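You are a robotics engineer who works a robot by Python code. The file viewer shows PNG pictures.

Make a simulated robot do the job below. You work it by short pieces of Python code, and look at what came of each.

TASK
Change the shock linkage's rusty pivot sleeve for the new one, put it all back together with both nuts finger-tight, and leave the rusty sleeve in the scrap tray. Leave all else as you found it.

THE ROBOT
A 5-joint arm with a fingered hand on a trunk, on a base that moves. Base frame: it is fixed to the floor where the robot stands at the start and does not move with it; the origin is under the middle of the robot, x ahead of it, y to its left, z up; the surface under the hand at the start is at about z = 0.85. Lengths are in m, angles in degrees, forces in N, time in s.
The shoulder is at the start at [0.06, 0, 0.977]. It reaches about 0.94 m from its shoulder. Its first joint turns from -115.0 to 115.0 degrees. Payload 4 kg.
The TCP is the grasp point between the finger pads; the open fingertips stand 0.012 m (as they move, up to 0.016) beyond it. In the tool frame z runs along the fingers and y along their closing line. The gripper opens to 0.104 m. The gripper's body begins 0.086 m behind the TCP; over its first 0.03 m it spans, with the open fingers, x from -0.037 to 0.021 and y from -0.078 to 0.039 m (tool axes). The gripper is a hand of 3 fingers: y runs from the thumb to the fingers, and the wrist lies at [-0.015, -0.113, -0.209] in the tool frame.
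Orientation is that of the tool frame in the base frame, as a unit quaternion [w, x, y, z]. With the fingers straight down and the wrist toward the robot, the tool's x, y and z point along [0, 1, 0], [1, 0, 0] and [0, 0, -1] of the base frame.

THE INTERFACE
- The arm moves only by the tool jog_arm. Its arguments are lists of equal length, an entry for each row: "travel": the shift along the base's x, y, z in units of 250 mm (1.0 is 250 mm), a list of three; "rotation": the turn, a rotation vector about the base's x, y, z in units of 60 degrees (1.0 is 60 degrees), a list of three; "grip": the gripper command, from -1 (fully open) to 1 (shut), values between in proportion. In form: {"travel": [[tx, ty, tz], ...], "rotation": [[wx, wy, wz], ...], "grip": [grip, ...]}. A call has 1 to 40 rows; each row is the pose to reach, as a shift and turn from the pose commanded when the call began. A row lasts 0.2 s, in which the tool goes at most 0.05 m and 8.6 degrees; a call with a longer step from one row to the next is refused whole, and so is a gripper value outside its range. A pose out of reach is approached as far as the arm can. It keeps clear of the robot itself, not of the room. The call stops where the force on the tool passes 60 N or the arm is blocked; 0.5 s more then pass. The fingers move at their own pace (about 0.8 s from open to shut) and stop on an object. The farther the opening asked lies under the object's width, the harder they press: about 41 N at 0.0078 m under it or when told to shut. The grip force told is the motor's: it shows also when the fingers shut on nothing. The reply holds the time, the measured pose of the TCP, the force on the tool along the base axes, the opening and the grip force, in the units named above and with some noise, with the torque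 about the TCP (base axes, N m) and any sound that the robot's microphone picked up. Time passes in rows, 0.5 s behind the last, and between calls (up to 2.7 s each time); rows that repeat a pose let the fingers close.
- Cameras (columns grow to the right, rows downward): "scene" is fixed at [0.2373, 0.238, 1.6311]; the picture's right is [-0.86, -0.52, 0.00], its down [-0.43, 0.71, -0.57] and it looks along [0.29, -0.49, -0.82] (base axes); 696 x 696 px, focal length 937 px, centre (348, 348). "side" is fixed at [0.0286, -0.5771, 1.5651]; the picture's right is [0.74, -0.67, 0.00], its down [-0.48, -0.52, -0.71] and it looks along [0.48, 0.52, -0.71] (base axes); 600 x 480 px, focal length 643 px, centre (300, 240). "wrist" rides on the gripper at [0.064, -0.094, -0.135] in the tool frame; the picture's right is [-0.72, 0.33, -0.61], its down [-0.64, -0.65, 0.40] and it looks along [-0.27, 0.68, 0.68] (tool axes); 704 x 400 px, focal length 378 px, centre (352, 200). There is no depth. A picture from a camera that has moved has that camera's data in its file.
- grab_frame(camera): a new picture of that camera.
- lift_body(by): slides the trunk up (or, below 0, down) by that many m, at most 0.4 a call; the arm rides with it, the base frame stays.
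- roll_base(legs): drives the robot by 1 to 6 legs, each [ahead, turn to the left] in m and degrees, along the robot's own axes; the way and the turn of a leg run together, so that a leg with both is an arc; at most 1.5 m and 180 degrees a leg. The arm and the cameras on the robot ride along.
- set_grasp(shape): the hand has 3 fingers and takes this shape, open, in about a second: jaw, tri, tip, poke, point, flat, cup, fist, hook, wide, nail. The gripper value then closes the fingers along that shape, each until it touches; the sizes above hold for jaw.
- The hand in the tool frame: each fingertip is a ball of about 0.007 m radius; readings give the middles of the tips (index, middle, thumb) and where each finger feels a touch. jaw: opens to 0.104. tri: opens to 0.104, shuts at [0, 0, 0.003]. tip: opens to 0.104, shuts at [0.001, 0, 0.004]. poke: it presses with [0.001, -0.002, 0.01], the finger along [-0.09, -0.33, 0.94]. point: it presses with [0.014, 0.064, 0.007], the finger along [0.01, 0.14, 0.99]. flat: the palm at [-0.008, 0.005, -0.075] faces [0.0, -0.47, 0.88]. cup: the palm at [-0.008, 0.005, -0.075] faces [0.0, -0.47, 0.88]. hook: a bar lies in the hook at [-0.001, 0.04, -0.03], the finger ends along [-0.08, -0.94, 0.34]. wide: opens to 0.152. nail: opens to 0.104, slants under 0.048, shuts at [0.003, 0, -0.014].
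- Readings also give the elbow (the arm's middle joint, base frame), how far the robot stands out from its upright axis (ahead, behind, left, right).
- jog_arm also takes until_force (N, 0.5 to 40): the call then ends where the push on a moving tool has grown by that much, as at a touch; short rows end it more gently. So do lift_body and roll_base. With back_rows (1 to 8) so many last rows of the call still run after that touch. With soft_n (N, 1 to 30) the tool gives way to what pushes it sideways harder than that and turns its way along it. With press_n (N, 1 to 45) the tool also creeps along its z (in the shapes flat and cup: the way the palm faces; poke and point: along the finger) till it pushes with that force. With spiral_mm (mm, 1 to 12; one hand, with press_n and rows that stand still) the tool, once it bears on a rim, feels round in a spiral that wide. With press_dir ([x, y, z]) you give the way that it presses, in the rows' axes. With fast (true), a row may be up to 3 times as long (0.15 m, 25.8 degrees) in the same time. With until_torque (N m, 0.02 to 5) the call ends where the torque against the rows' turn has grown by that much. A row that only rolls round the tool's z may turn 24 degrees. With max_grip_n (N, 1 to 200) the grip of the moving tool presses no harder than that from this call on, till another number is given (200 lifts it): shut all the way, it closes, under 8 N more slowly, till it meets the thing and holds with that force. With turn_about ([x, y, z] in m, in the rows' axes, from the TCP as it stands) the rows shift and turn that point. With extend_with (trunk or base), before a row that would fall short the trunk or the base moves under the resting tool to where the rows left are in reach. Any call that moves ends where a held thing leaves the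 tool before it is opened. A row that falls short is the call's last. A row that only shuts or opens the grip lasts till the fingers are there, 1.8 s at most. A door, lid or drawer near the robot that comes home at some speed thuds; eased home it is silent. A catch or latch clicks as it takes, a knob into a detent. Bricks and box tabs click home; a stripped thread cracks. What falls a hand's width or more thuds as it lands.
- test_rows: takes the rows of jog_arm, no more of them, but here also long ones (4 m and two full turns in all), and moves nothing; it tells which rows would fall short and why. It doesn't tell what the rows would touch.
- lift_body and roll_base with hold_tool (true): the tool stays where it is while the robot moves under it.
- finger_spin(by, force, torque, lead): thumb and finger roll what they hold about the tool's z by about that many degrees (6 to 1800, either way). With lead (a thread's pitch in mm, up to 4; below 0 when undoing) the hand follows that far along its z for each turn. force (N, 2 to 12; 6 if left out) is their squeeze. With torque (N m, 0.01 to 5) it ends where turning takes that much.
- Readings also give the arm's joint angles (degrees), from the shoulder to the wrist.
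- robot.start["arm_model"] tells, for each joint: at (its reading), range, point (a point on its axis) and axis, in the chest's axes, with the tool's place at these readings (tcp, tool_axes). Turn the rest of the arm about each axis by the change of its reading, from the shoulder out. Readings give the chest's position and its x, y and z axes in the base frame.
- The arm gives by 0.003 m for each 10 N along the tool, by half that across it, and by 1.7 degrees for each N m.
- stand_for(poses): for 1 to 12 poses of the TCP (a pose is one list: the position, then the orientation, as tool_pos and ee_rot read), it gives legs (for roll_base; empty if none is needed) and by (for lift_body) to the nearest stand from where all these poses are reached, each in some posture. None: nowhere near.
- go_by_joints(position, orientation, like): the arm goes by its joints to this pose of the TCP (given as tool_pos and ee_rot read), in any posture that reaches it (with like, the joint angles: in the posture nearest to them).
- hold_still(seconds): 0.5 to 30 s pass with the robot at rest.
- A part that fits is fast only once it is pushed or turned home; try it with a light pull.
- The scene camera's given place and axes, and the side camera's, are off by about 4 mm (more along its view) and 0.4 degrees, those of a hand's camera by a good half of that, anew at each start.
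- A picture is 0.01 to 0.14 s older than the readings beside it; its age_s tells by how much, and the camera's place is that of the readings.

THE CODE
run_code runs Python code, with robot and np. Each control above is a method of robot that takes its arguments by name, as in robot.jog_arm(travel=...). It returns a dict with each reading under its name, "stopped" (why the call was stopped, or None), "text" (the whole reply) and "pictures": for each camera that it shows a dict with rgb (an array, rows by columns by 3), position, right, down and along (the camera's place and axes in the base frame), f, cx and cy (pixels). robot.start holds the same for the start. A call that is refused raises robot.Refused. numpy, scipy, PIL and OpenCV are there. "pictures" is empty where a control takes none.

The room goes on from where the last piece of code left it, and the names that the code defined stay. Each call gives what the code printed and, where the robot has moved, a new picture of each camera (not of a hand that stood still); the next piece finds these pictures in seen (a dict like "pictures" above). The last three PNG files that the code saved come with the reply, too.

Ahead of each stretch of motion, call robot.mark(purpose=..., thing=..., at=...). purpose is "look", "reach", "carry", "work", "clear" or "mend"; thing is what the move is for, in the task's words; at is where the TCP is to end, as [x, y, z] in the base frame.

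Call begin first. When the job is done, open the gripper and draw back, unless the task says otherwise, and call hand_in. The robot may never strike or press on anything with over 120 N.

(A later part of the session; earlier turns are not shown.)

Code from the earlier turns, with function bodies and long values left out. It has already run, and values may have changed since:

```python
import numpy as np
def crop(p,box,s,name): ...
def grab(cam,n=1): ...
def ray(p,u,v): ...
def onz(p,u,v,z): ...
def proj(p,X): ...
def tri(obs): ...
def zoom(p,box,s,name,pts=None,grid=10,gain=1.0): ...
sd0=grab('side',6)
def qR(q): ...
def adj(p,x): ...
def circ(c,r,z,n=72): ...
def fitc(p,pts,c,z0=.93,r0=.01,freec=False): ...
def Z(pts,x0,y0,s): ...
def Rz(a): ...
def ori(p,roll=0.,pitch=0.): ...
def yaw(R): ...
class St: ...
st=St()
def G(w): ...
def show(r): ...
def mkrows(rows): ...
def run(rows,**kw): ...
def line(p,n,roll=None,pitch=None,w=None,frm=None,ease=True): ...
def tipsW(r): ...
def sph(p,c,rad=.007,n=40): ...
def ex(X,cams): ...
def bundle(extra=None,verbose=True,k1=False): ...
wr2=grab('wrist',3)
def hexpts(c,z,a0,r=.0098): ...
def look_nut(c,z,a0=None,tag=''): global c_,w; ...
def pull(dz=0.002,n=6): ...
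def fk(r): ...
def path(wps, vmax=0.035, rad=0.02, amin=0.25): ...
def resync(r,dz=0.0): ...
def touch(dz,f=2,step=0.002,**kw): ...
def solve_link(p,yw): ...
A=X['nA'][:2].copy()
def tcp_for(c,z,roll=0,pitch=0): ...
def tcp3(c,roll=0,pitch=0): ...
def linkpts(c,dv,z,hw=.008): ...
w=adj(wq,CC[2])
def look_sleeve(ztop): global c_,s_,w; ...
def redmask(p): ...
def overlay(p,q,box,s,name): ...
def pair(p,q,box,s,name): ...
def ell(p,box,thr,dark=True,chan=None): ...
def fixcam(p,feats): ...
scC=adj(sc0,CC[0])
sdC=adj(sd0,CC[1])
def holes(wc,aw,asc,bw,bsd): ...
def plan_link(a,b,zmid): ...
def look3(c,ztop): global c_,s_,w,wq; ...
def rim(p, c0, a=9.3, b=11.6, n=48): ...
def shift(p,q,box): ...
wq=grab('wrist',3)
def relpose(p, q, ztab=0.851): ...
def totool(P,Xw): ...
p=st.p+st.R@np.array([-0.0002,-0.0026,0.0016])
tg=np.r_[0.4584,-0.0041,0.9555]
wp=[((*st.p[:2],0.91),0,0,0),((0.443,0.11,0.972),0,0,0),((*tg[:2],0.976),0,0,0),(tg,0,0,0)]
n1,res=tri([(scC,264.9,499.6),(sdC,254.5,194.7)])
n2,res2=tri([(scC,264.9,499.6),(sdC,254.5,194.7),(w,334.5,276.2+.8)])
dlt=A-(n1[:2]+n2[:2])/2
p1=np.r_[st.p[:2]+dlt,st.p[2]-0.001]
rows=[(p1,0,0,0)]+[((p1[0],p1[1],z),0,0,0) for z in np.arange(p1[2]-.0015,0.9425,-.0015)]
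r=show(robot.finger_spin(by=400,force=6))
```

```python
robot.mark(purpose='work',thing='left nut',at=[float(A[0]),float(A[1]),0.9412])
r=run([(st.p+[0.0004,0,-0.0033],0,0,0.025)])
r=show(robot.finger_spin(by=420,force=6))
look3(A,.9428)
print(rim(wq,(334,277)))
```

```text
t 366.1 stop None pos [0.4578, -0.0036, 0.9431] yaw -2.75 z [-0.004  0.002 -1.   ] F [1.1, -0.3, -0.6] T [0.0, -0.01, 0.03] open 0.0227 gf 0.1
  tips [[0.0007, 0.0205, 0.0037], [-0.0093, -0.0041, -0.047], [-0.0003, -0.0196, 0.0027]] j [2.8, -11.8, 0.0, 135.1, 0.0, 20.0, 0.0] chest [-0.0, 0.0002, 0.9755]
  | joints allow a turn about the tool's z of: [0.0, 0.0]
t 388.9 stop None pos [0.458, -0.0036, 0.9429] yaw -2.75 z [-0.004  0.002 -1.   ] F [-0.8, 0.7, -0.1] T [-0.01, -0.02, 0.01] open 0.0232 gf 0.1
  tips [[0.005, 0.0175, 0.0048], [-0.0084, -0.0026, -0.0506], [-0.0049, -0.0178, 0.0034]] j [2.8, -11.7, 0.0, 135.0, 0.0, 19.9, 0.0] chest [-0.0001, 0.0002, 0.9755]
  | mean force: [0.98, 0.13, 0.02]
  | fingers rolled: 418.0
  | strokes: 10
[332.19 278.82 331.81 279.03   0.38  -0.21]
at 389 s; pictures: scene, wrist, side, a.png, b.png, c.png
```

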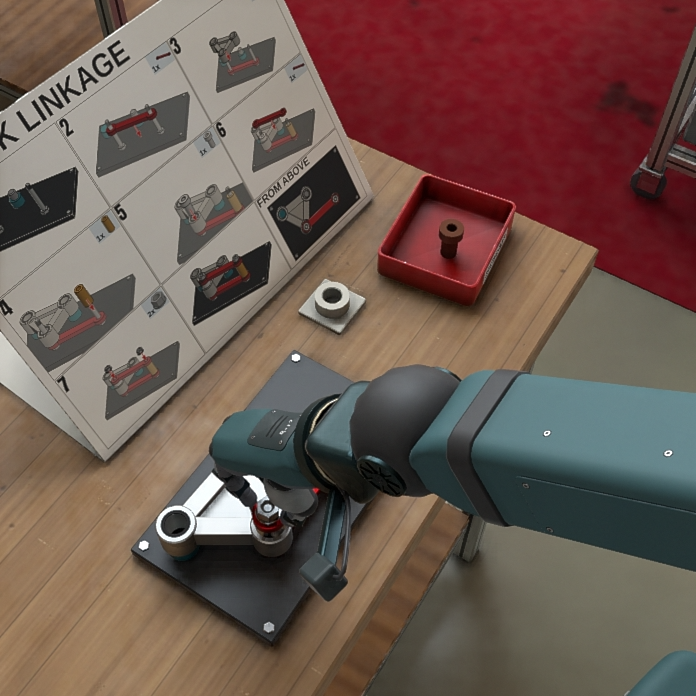

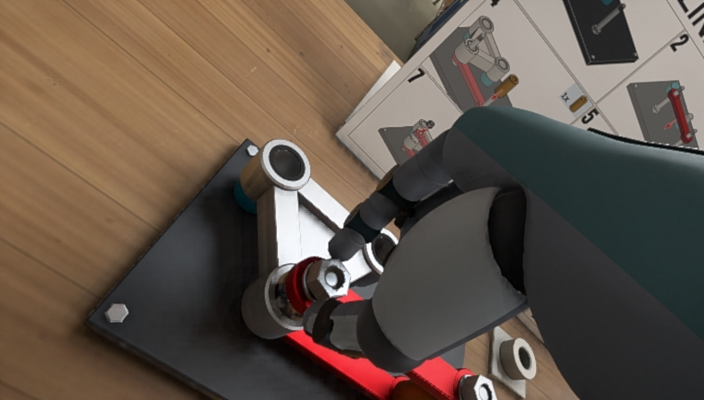

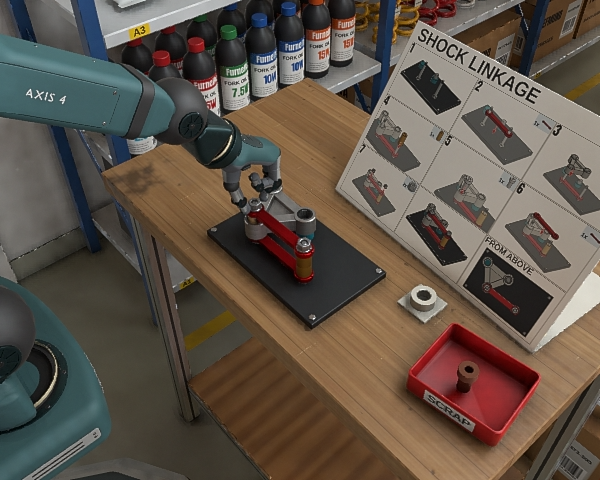

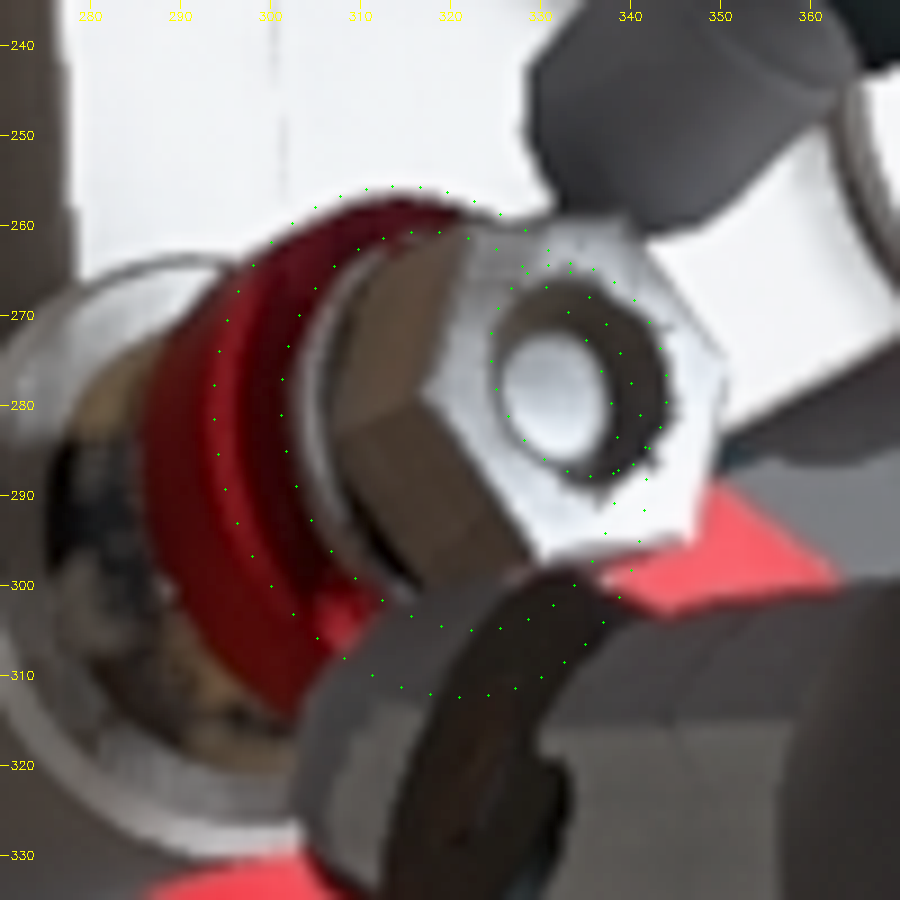

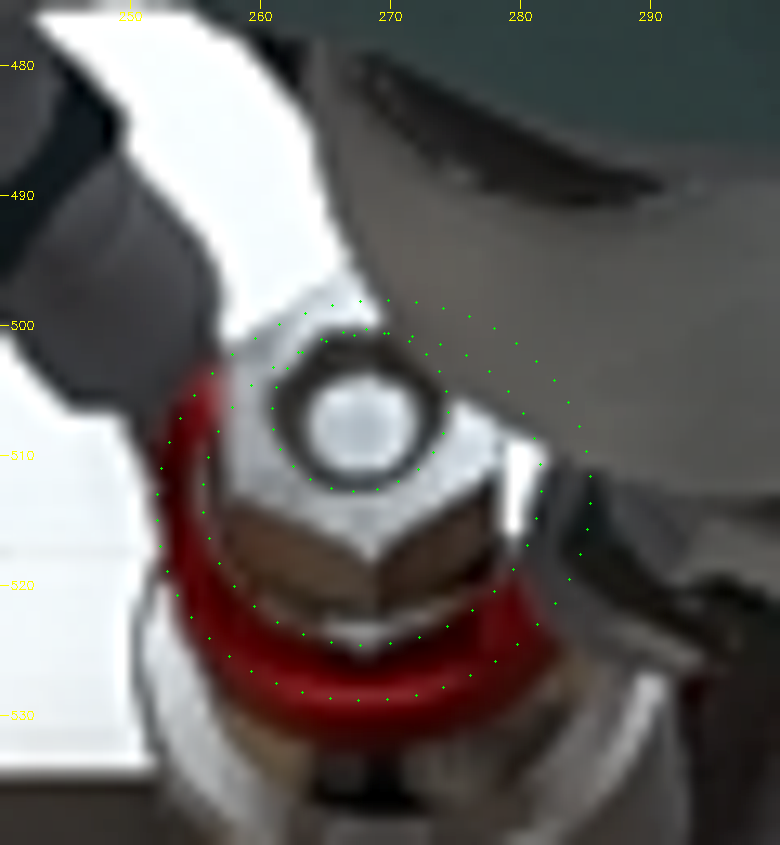

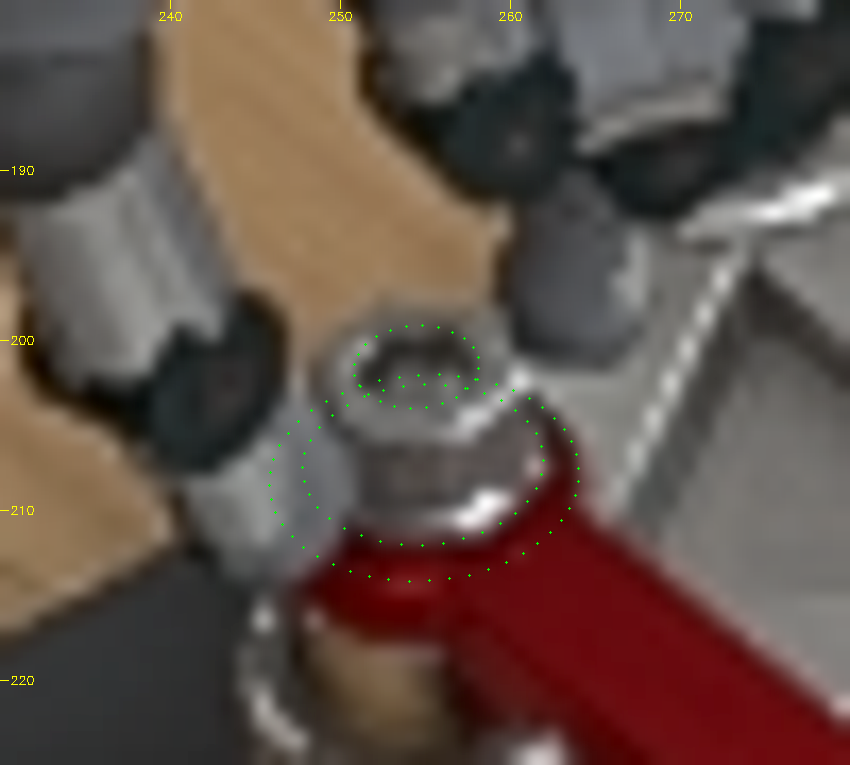

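```python
r=run([(st.p+[0,0,-0.0012],0,0,0.026)])
r=show(robot.finger_spin(by=380,force=12))
look3(A,.9413); wA_a=wq
print(rim(wq,(334,277)),rim(wr2,(335,276.5)))
pair(wq,wr2,(290,240,365,320),7,'a.png')
```

```text
t 389.4 stop None pos [0.4576, -0.0045, 0.9417] yaw -2.75 z [-0.004  0.002 -1.   ] F [-0.6, 0.0, -0.6] T [-0.03, 0.01, 0.0] open 0.0265 gf 0.0
  tips [[0.0011, 0.0195, 0.0052], [-0.0086, -0.0042, -0.0473], [0.0006, -0.021, 0.0031]] j [2.8, -11.6, 0.0, 135.1, 0.0, 19.7, 0.0] chest [-0.0001, 0.0002, 0.9755]
  | joints allow a turn about the tool's z of: [0.0, 0.0]
t 412.2 stop None pos [0.4576, -0.0048, 0.9414] yaw -2.75 z [-0.004  0.002 -1.   ] F [0.6, 0.1, 0.1] T [-0.04, -0.01, 0.05] open 0.0183 gf 0.1
  tips [[0.0057, 0.0173, 0.005], [-0.0077, -0.0031, -0.0507], [-0.0057, -0.0183, 0.0028]] j [2.8, -11.5, 0.0, 135.1, 0.0, 19.7, 0.0] chest [-0.0001, 0.0002, 0.9755]
  | mean force: [1.43, -0.21, -0.01]
  | fingers rolled: 386.0
  | strokes: 10
[333.29 277.78 332.57 278.27   0.72  -0.49] [335.5  276.79 334.36 277.06   1.13  -0.27]
at 412 s; pictures: scene, wrist, side, b.png, c.png, a.png
```

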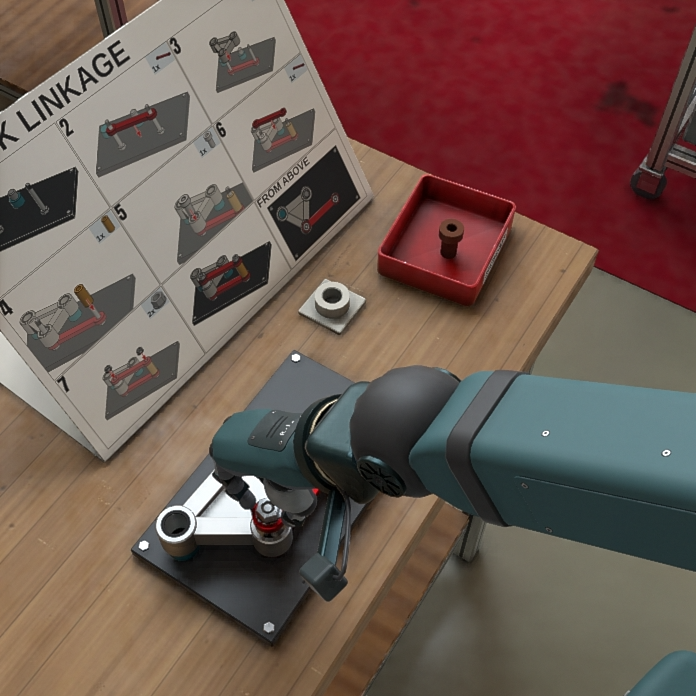

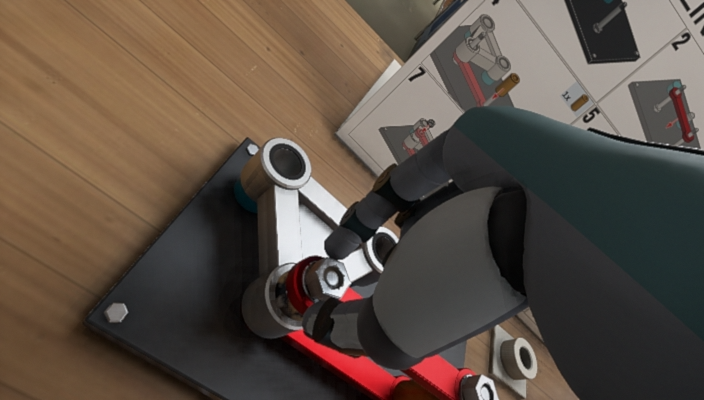

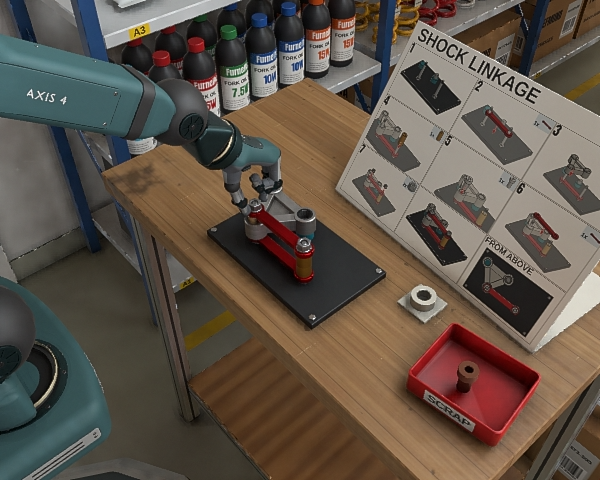

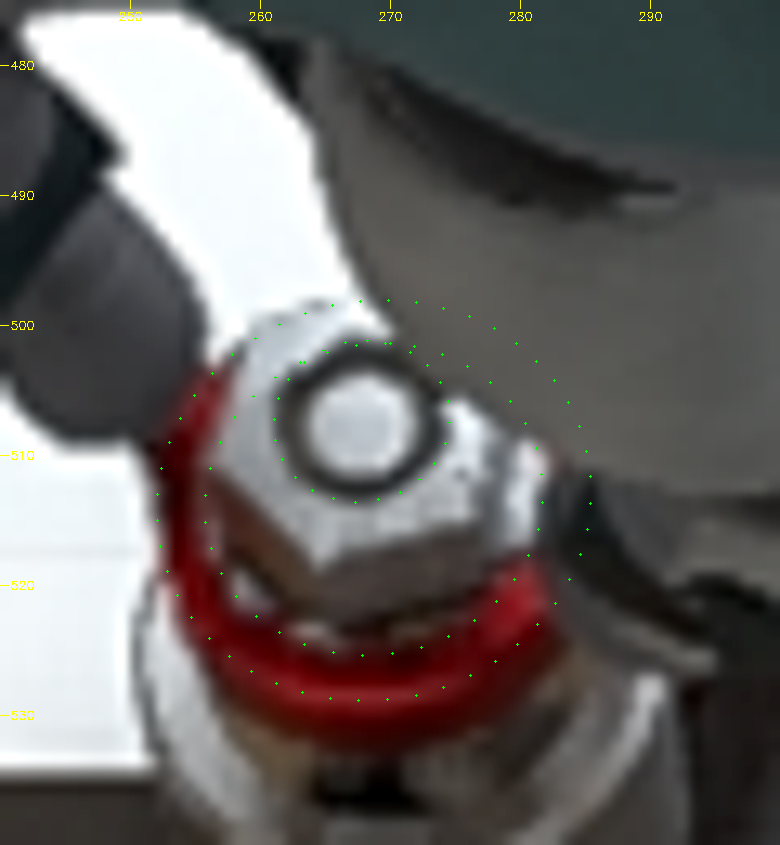

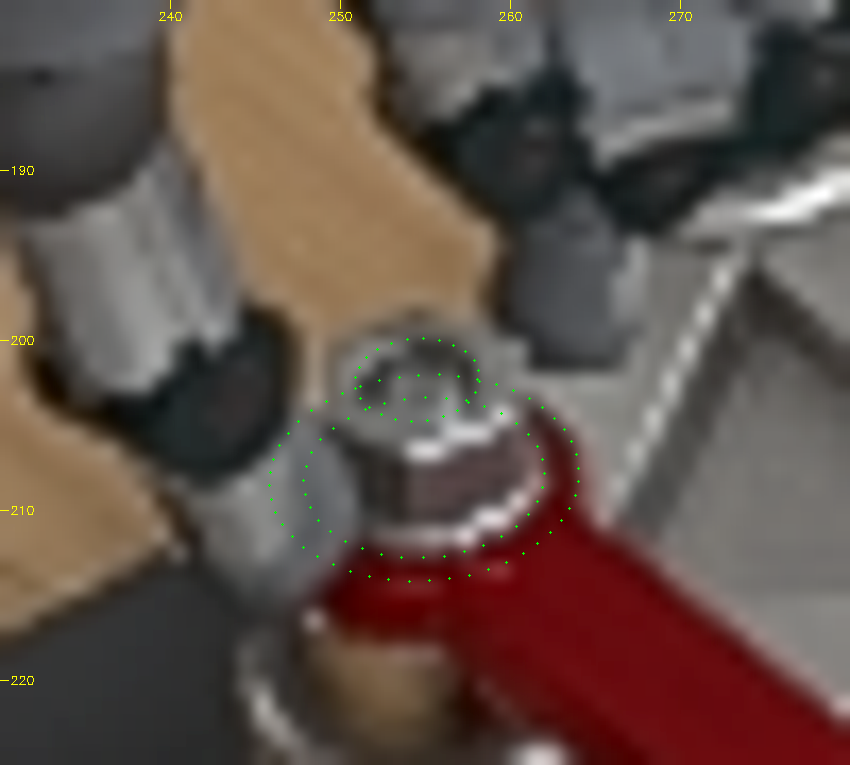

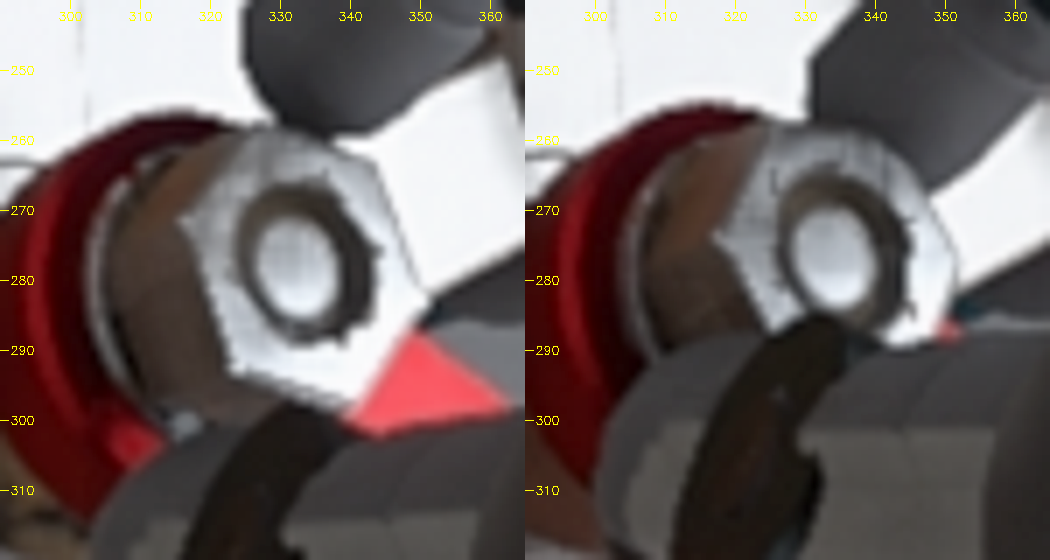

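```python
r=show(robot.finger_spin(by=45,force=12))
wA_b=grab('wrist',4)
pair(wA_b,wA_a,(290,240,365,320),7,'a.png')
print(rim(wA_b,(334,277)),rim(wA_a,(334,277)))
for nm,box in (('r1',(260,138,312,190)),('link end',(286,256,302,300)),('stud tip',(326,271,339,285)),('hex left',(308,264,323,296)),('hex right',(343,268,354,290))):
    print(nm,shift(wA_a,wA_b,box))
```

```text
t 419.2 stop None pos [0.4576, -0.0047, 0.9414] yaw -2.75 z [-0.004  0.002 -1.   ] F [-0.5, 0.1, 0.3] T [0.01, 0.06, -0.02] open 0.0219 gf 0.0
  tips [[0.0053, 0.0172, 0.0044], [-0.0081, -0.0045, -0.0498], [-0.0058, -0.017, 0.003]] j [2.8, -11.5, 0.0, 135.1, 0.0, 19.7, 0.0] chest [-0.0001, 0.0002, 0.9755]
  | mean force: [0.23, 0.18, 0.12]
  | fingers rolled: 42.0
  | strokes: 2
[333.83 277.88 332.96 278.5    0.87  -0.62] [333.29 277.78 332.57 278.27   0.72  -0.49]
r1 [0.34 0.2 ]
link end [0.24 0.14]
stud tip [0.34 0.06]
hex left [ 0.28 -0.05]
hex right [0.27 0.2 ]
at 419 s; pictures: scene, wrist, side, a.png
```

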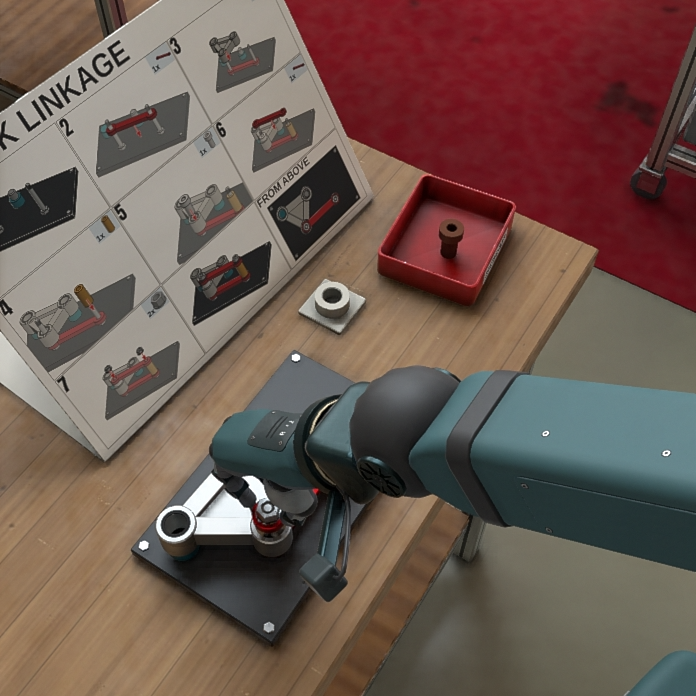

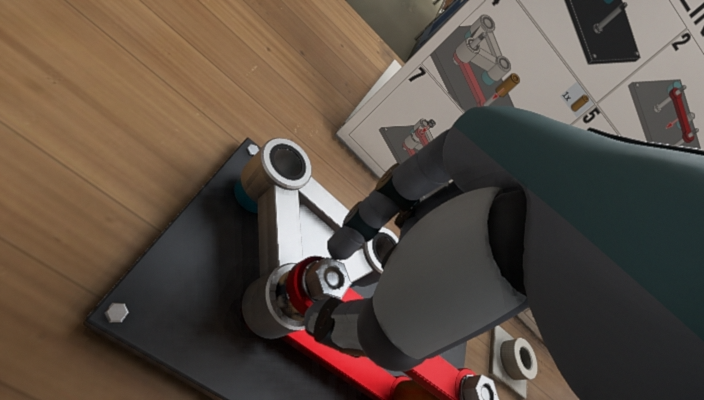

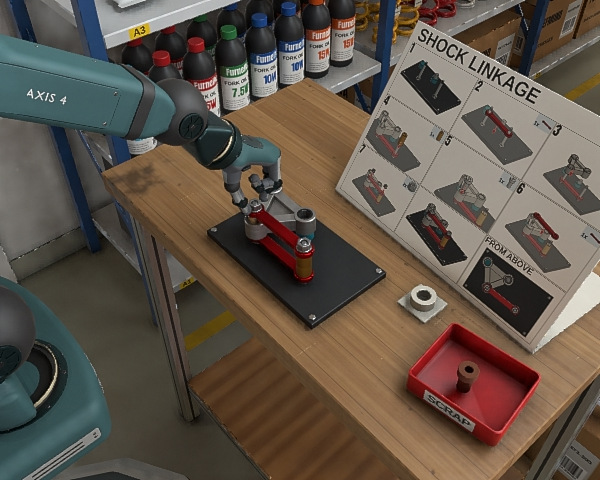

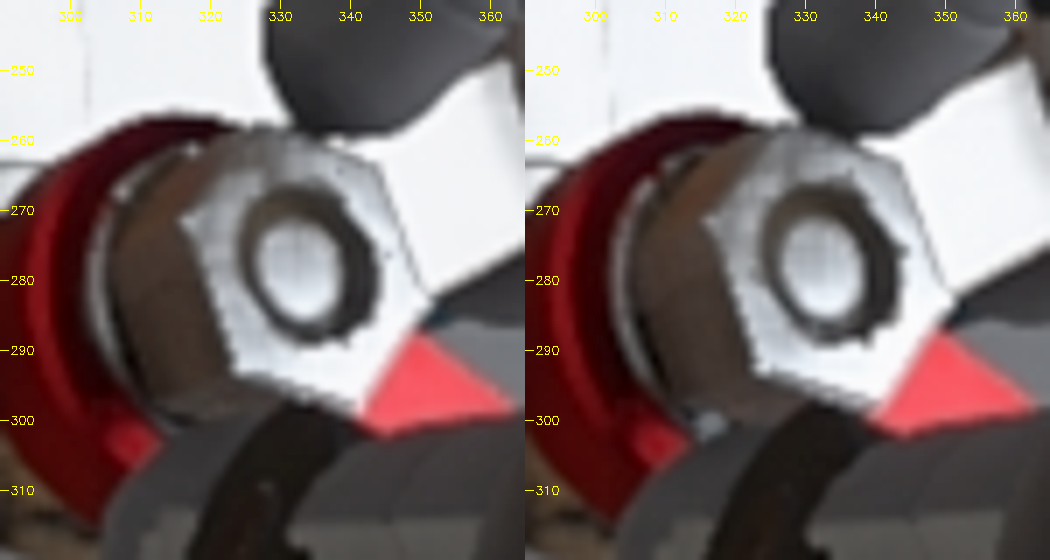

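```python
tg=np.array([0.455,0.09,1.03])
robot.mark(purpose='clear',thing='shock linkage',at=tg.tolist())
st.w=0.03
rows=path([((*st.p[:2],0.99),0,0,0.06),(tg,0,0,0.104)],vmax=0.03)
t=robot.test_rows(**mkrows(rows)); print(t['text'])
assert 'every row' in t['text']
r=run(rows)
scE=grab('scene',5); sdE=grab('side',6); wrE=grab('wrist',3)
pair(sdE,sd0,(235,175,325,290),6.5,'a.png')
zoom(scE,(130,160,530,650),2.2,'b.png',grid=0)
```

```text
every row is in reach
fingertips at the last pose, as now bent (base frame): [[0.472, 0.098, 1.027], [0.453, 0.081, 1.081], [0.439, 0.081, 1.028]]
t 421.6 stop None pos [0.4547, 0.0883, 1.0313] yaw 10.87 z [ 0.    -0.003 -1.   ] F [0.7, 0.5, -0.1] T [-0.04, -0.02, 0.04] open 0.0948 gf 0.1
  tips [[0.0004, 0.0546, 0.0029], [-0.0086, -0.0043, -0.0468], [0.0004, -0.0593, 0.0014]] j [-10.5, -16.1, 0.0, 124.0, 0.0, 35.0, -0.3] chest [-0.0001, 0.0002, 0.9755]
  | joints allow a turn about the tool's z of: [0.0, 0.0]
at 430 s; pictures: scene, wrist, side, a.png, b.png
```

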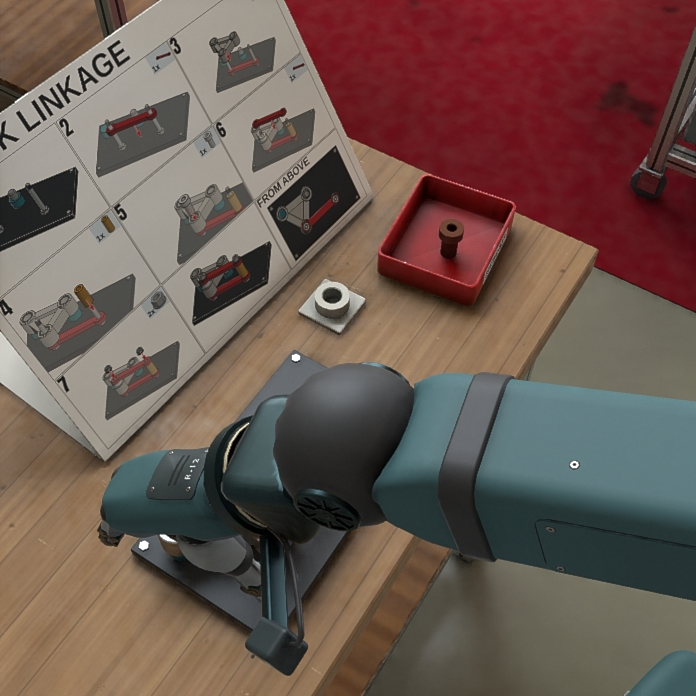

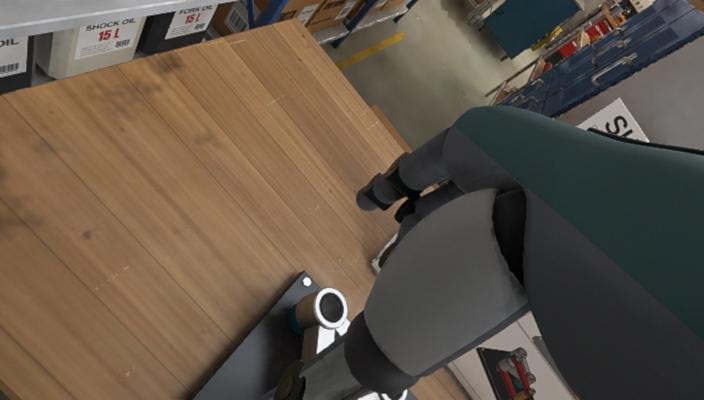

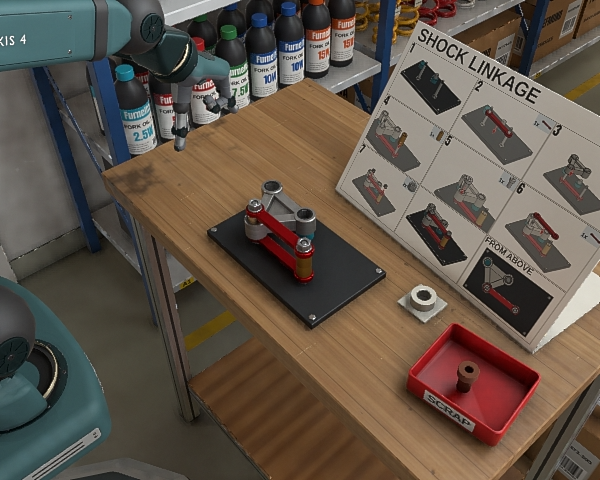

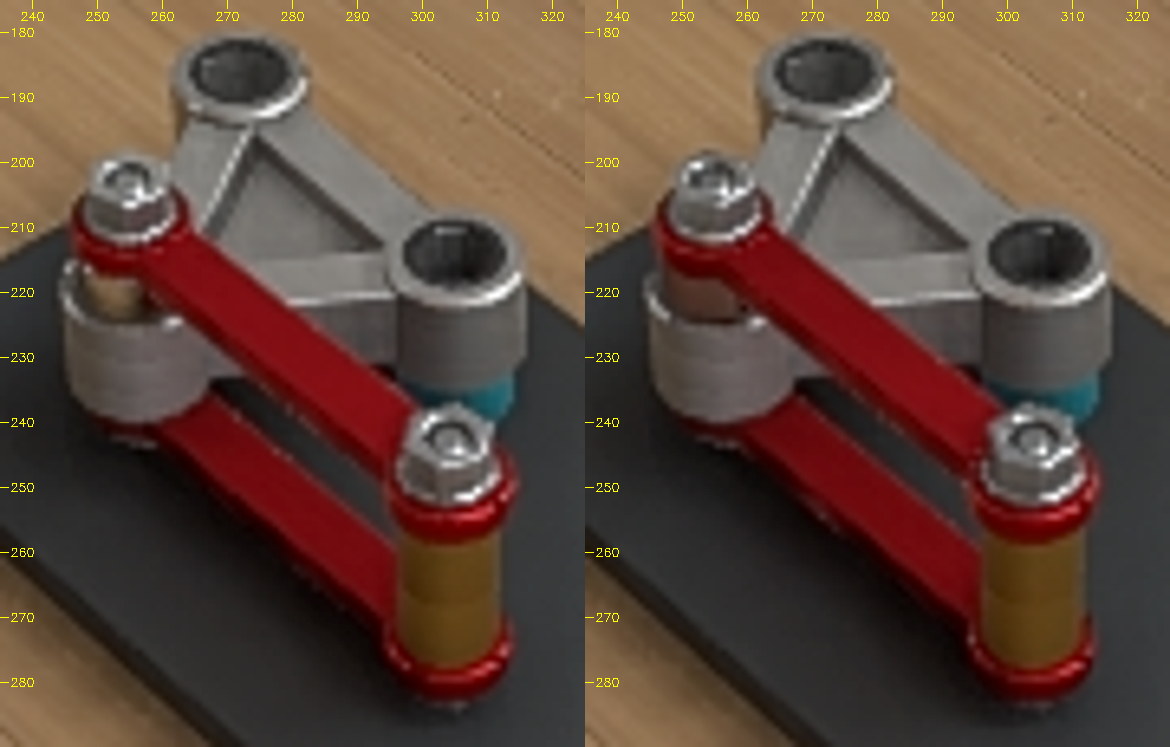

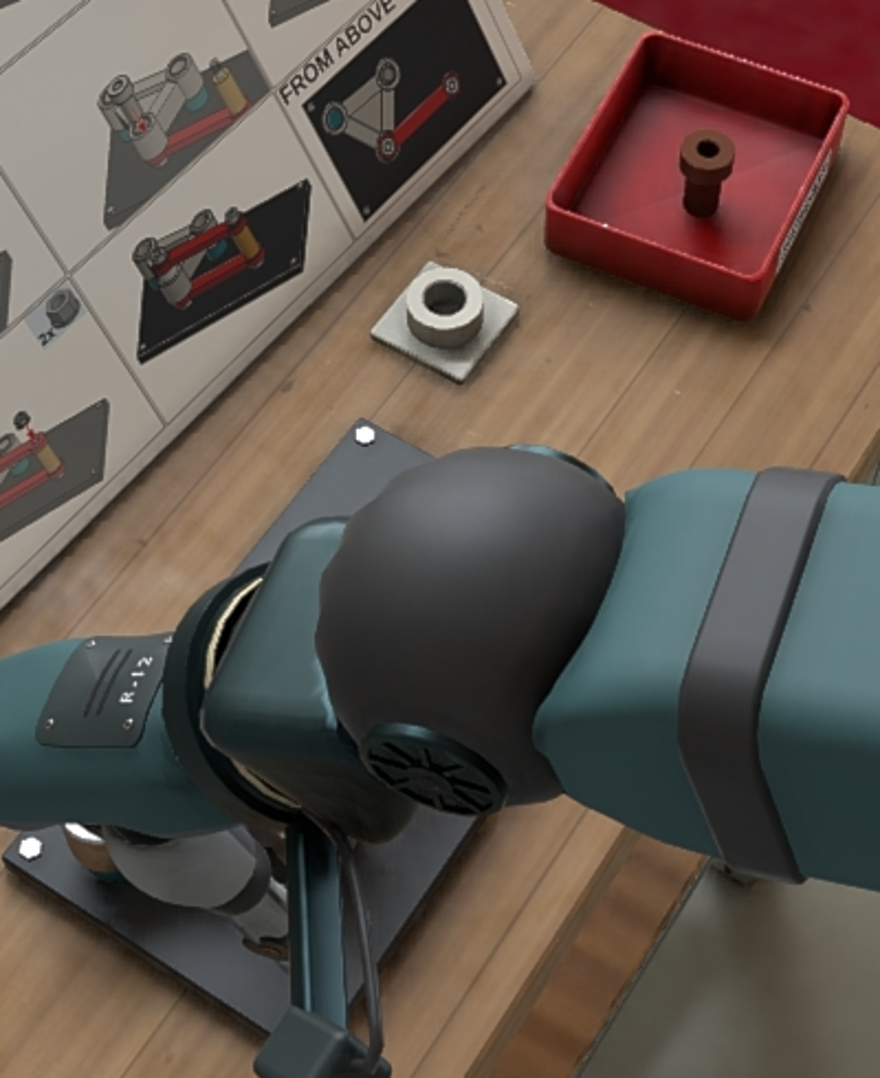

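Request:
hand_in()

```text
Handed in.
```

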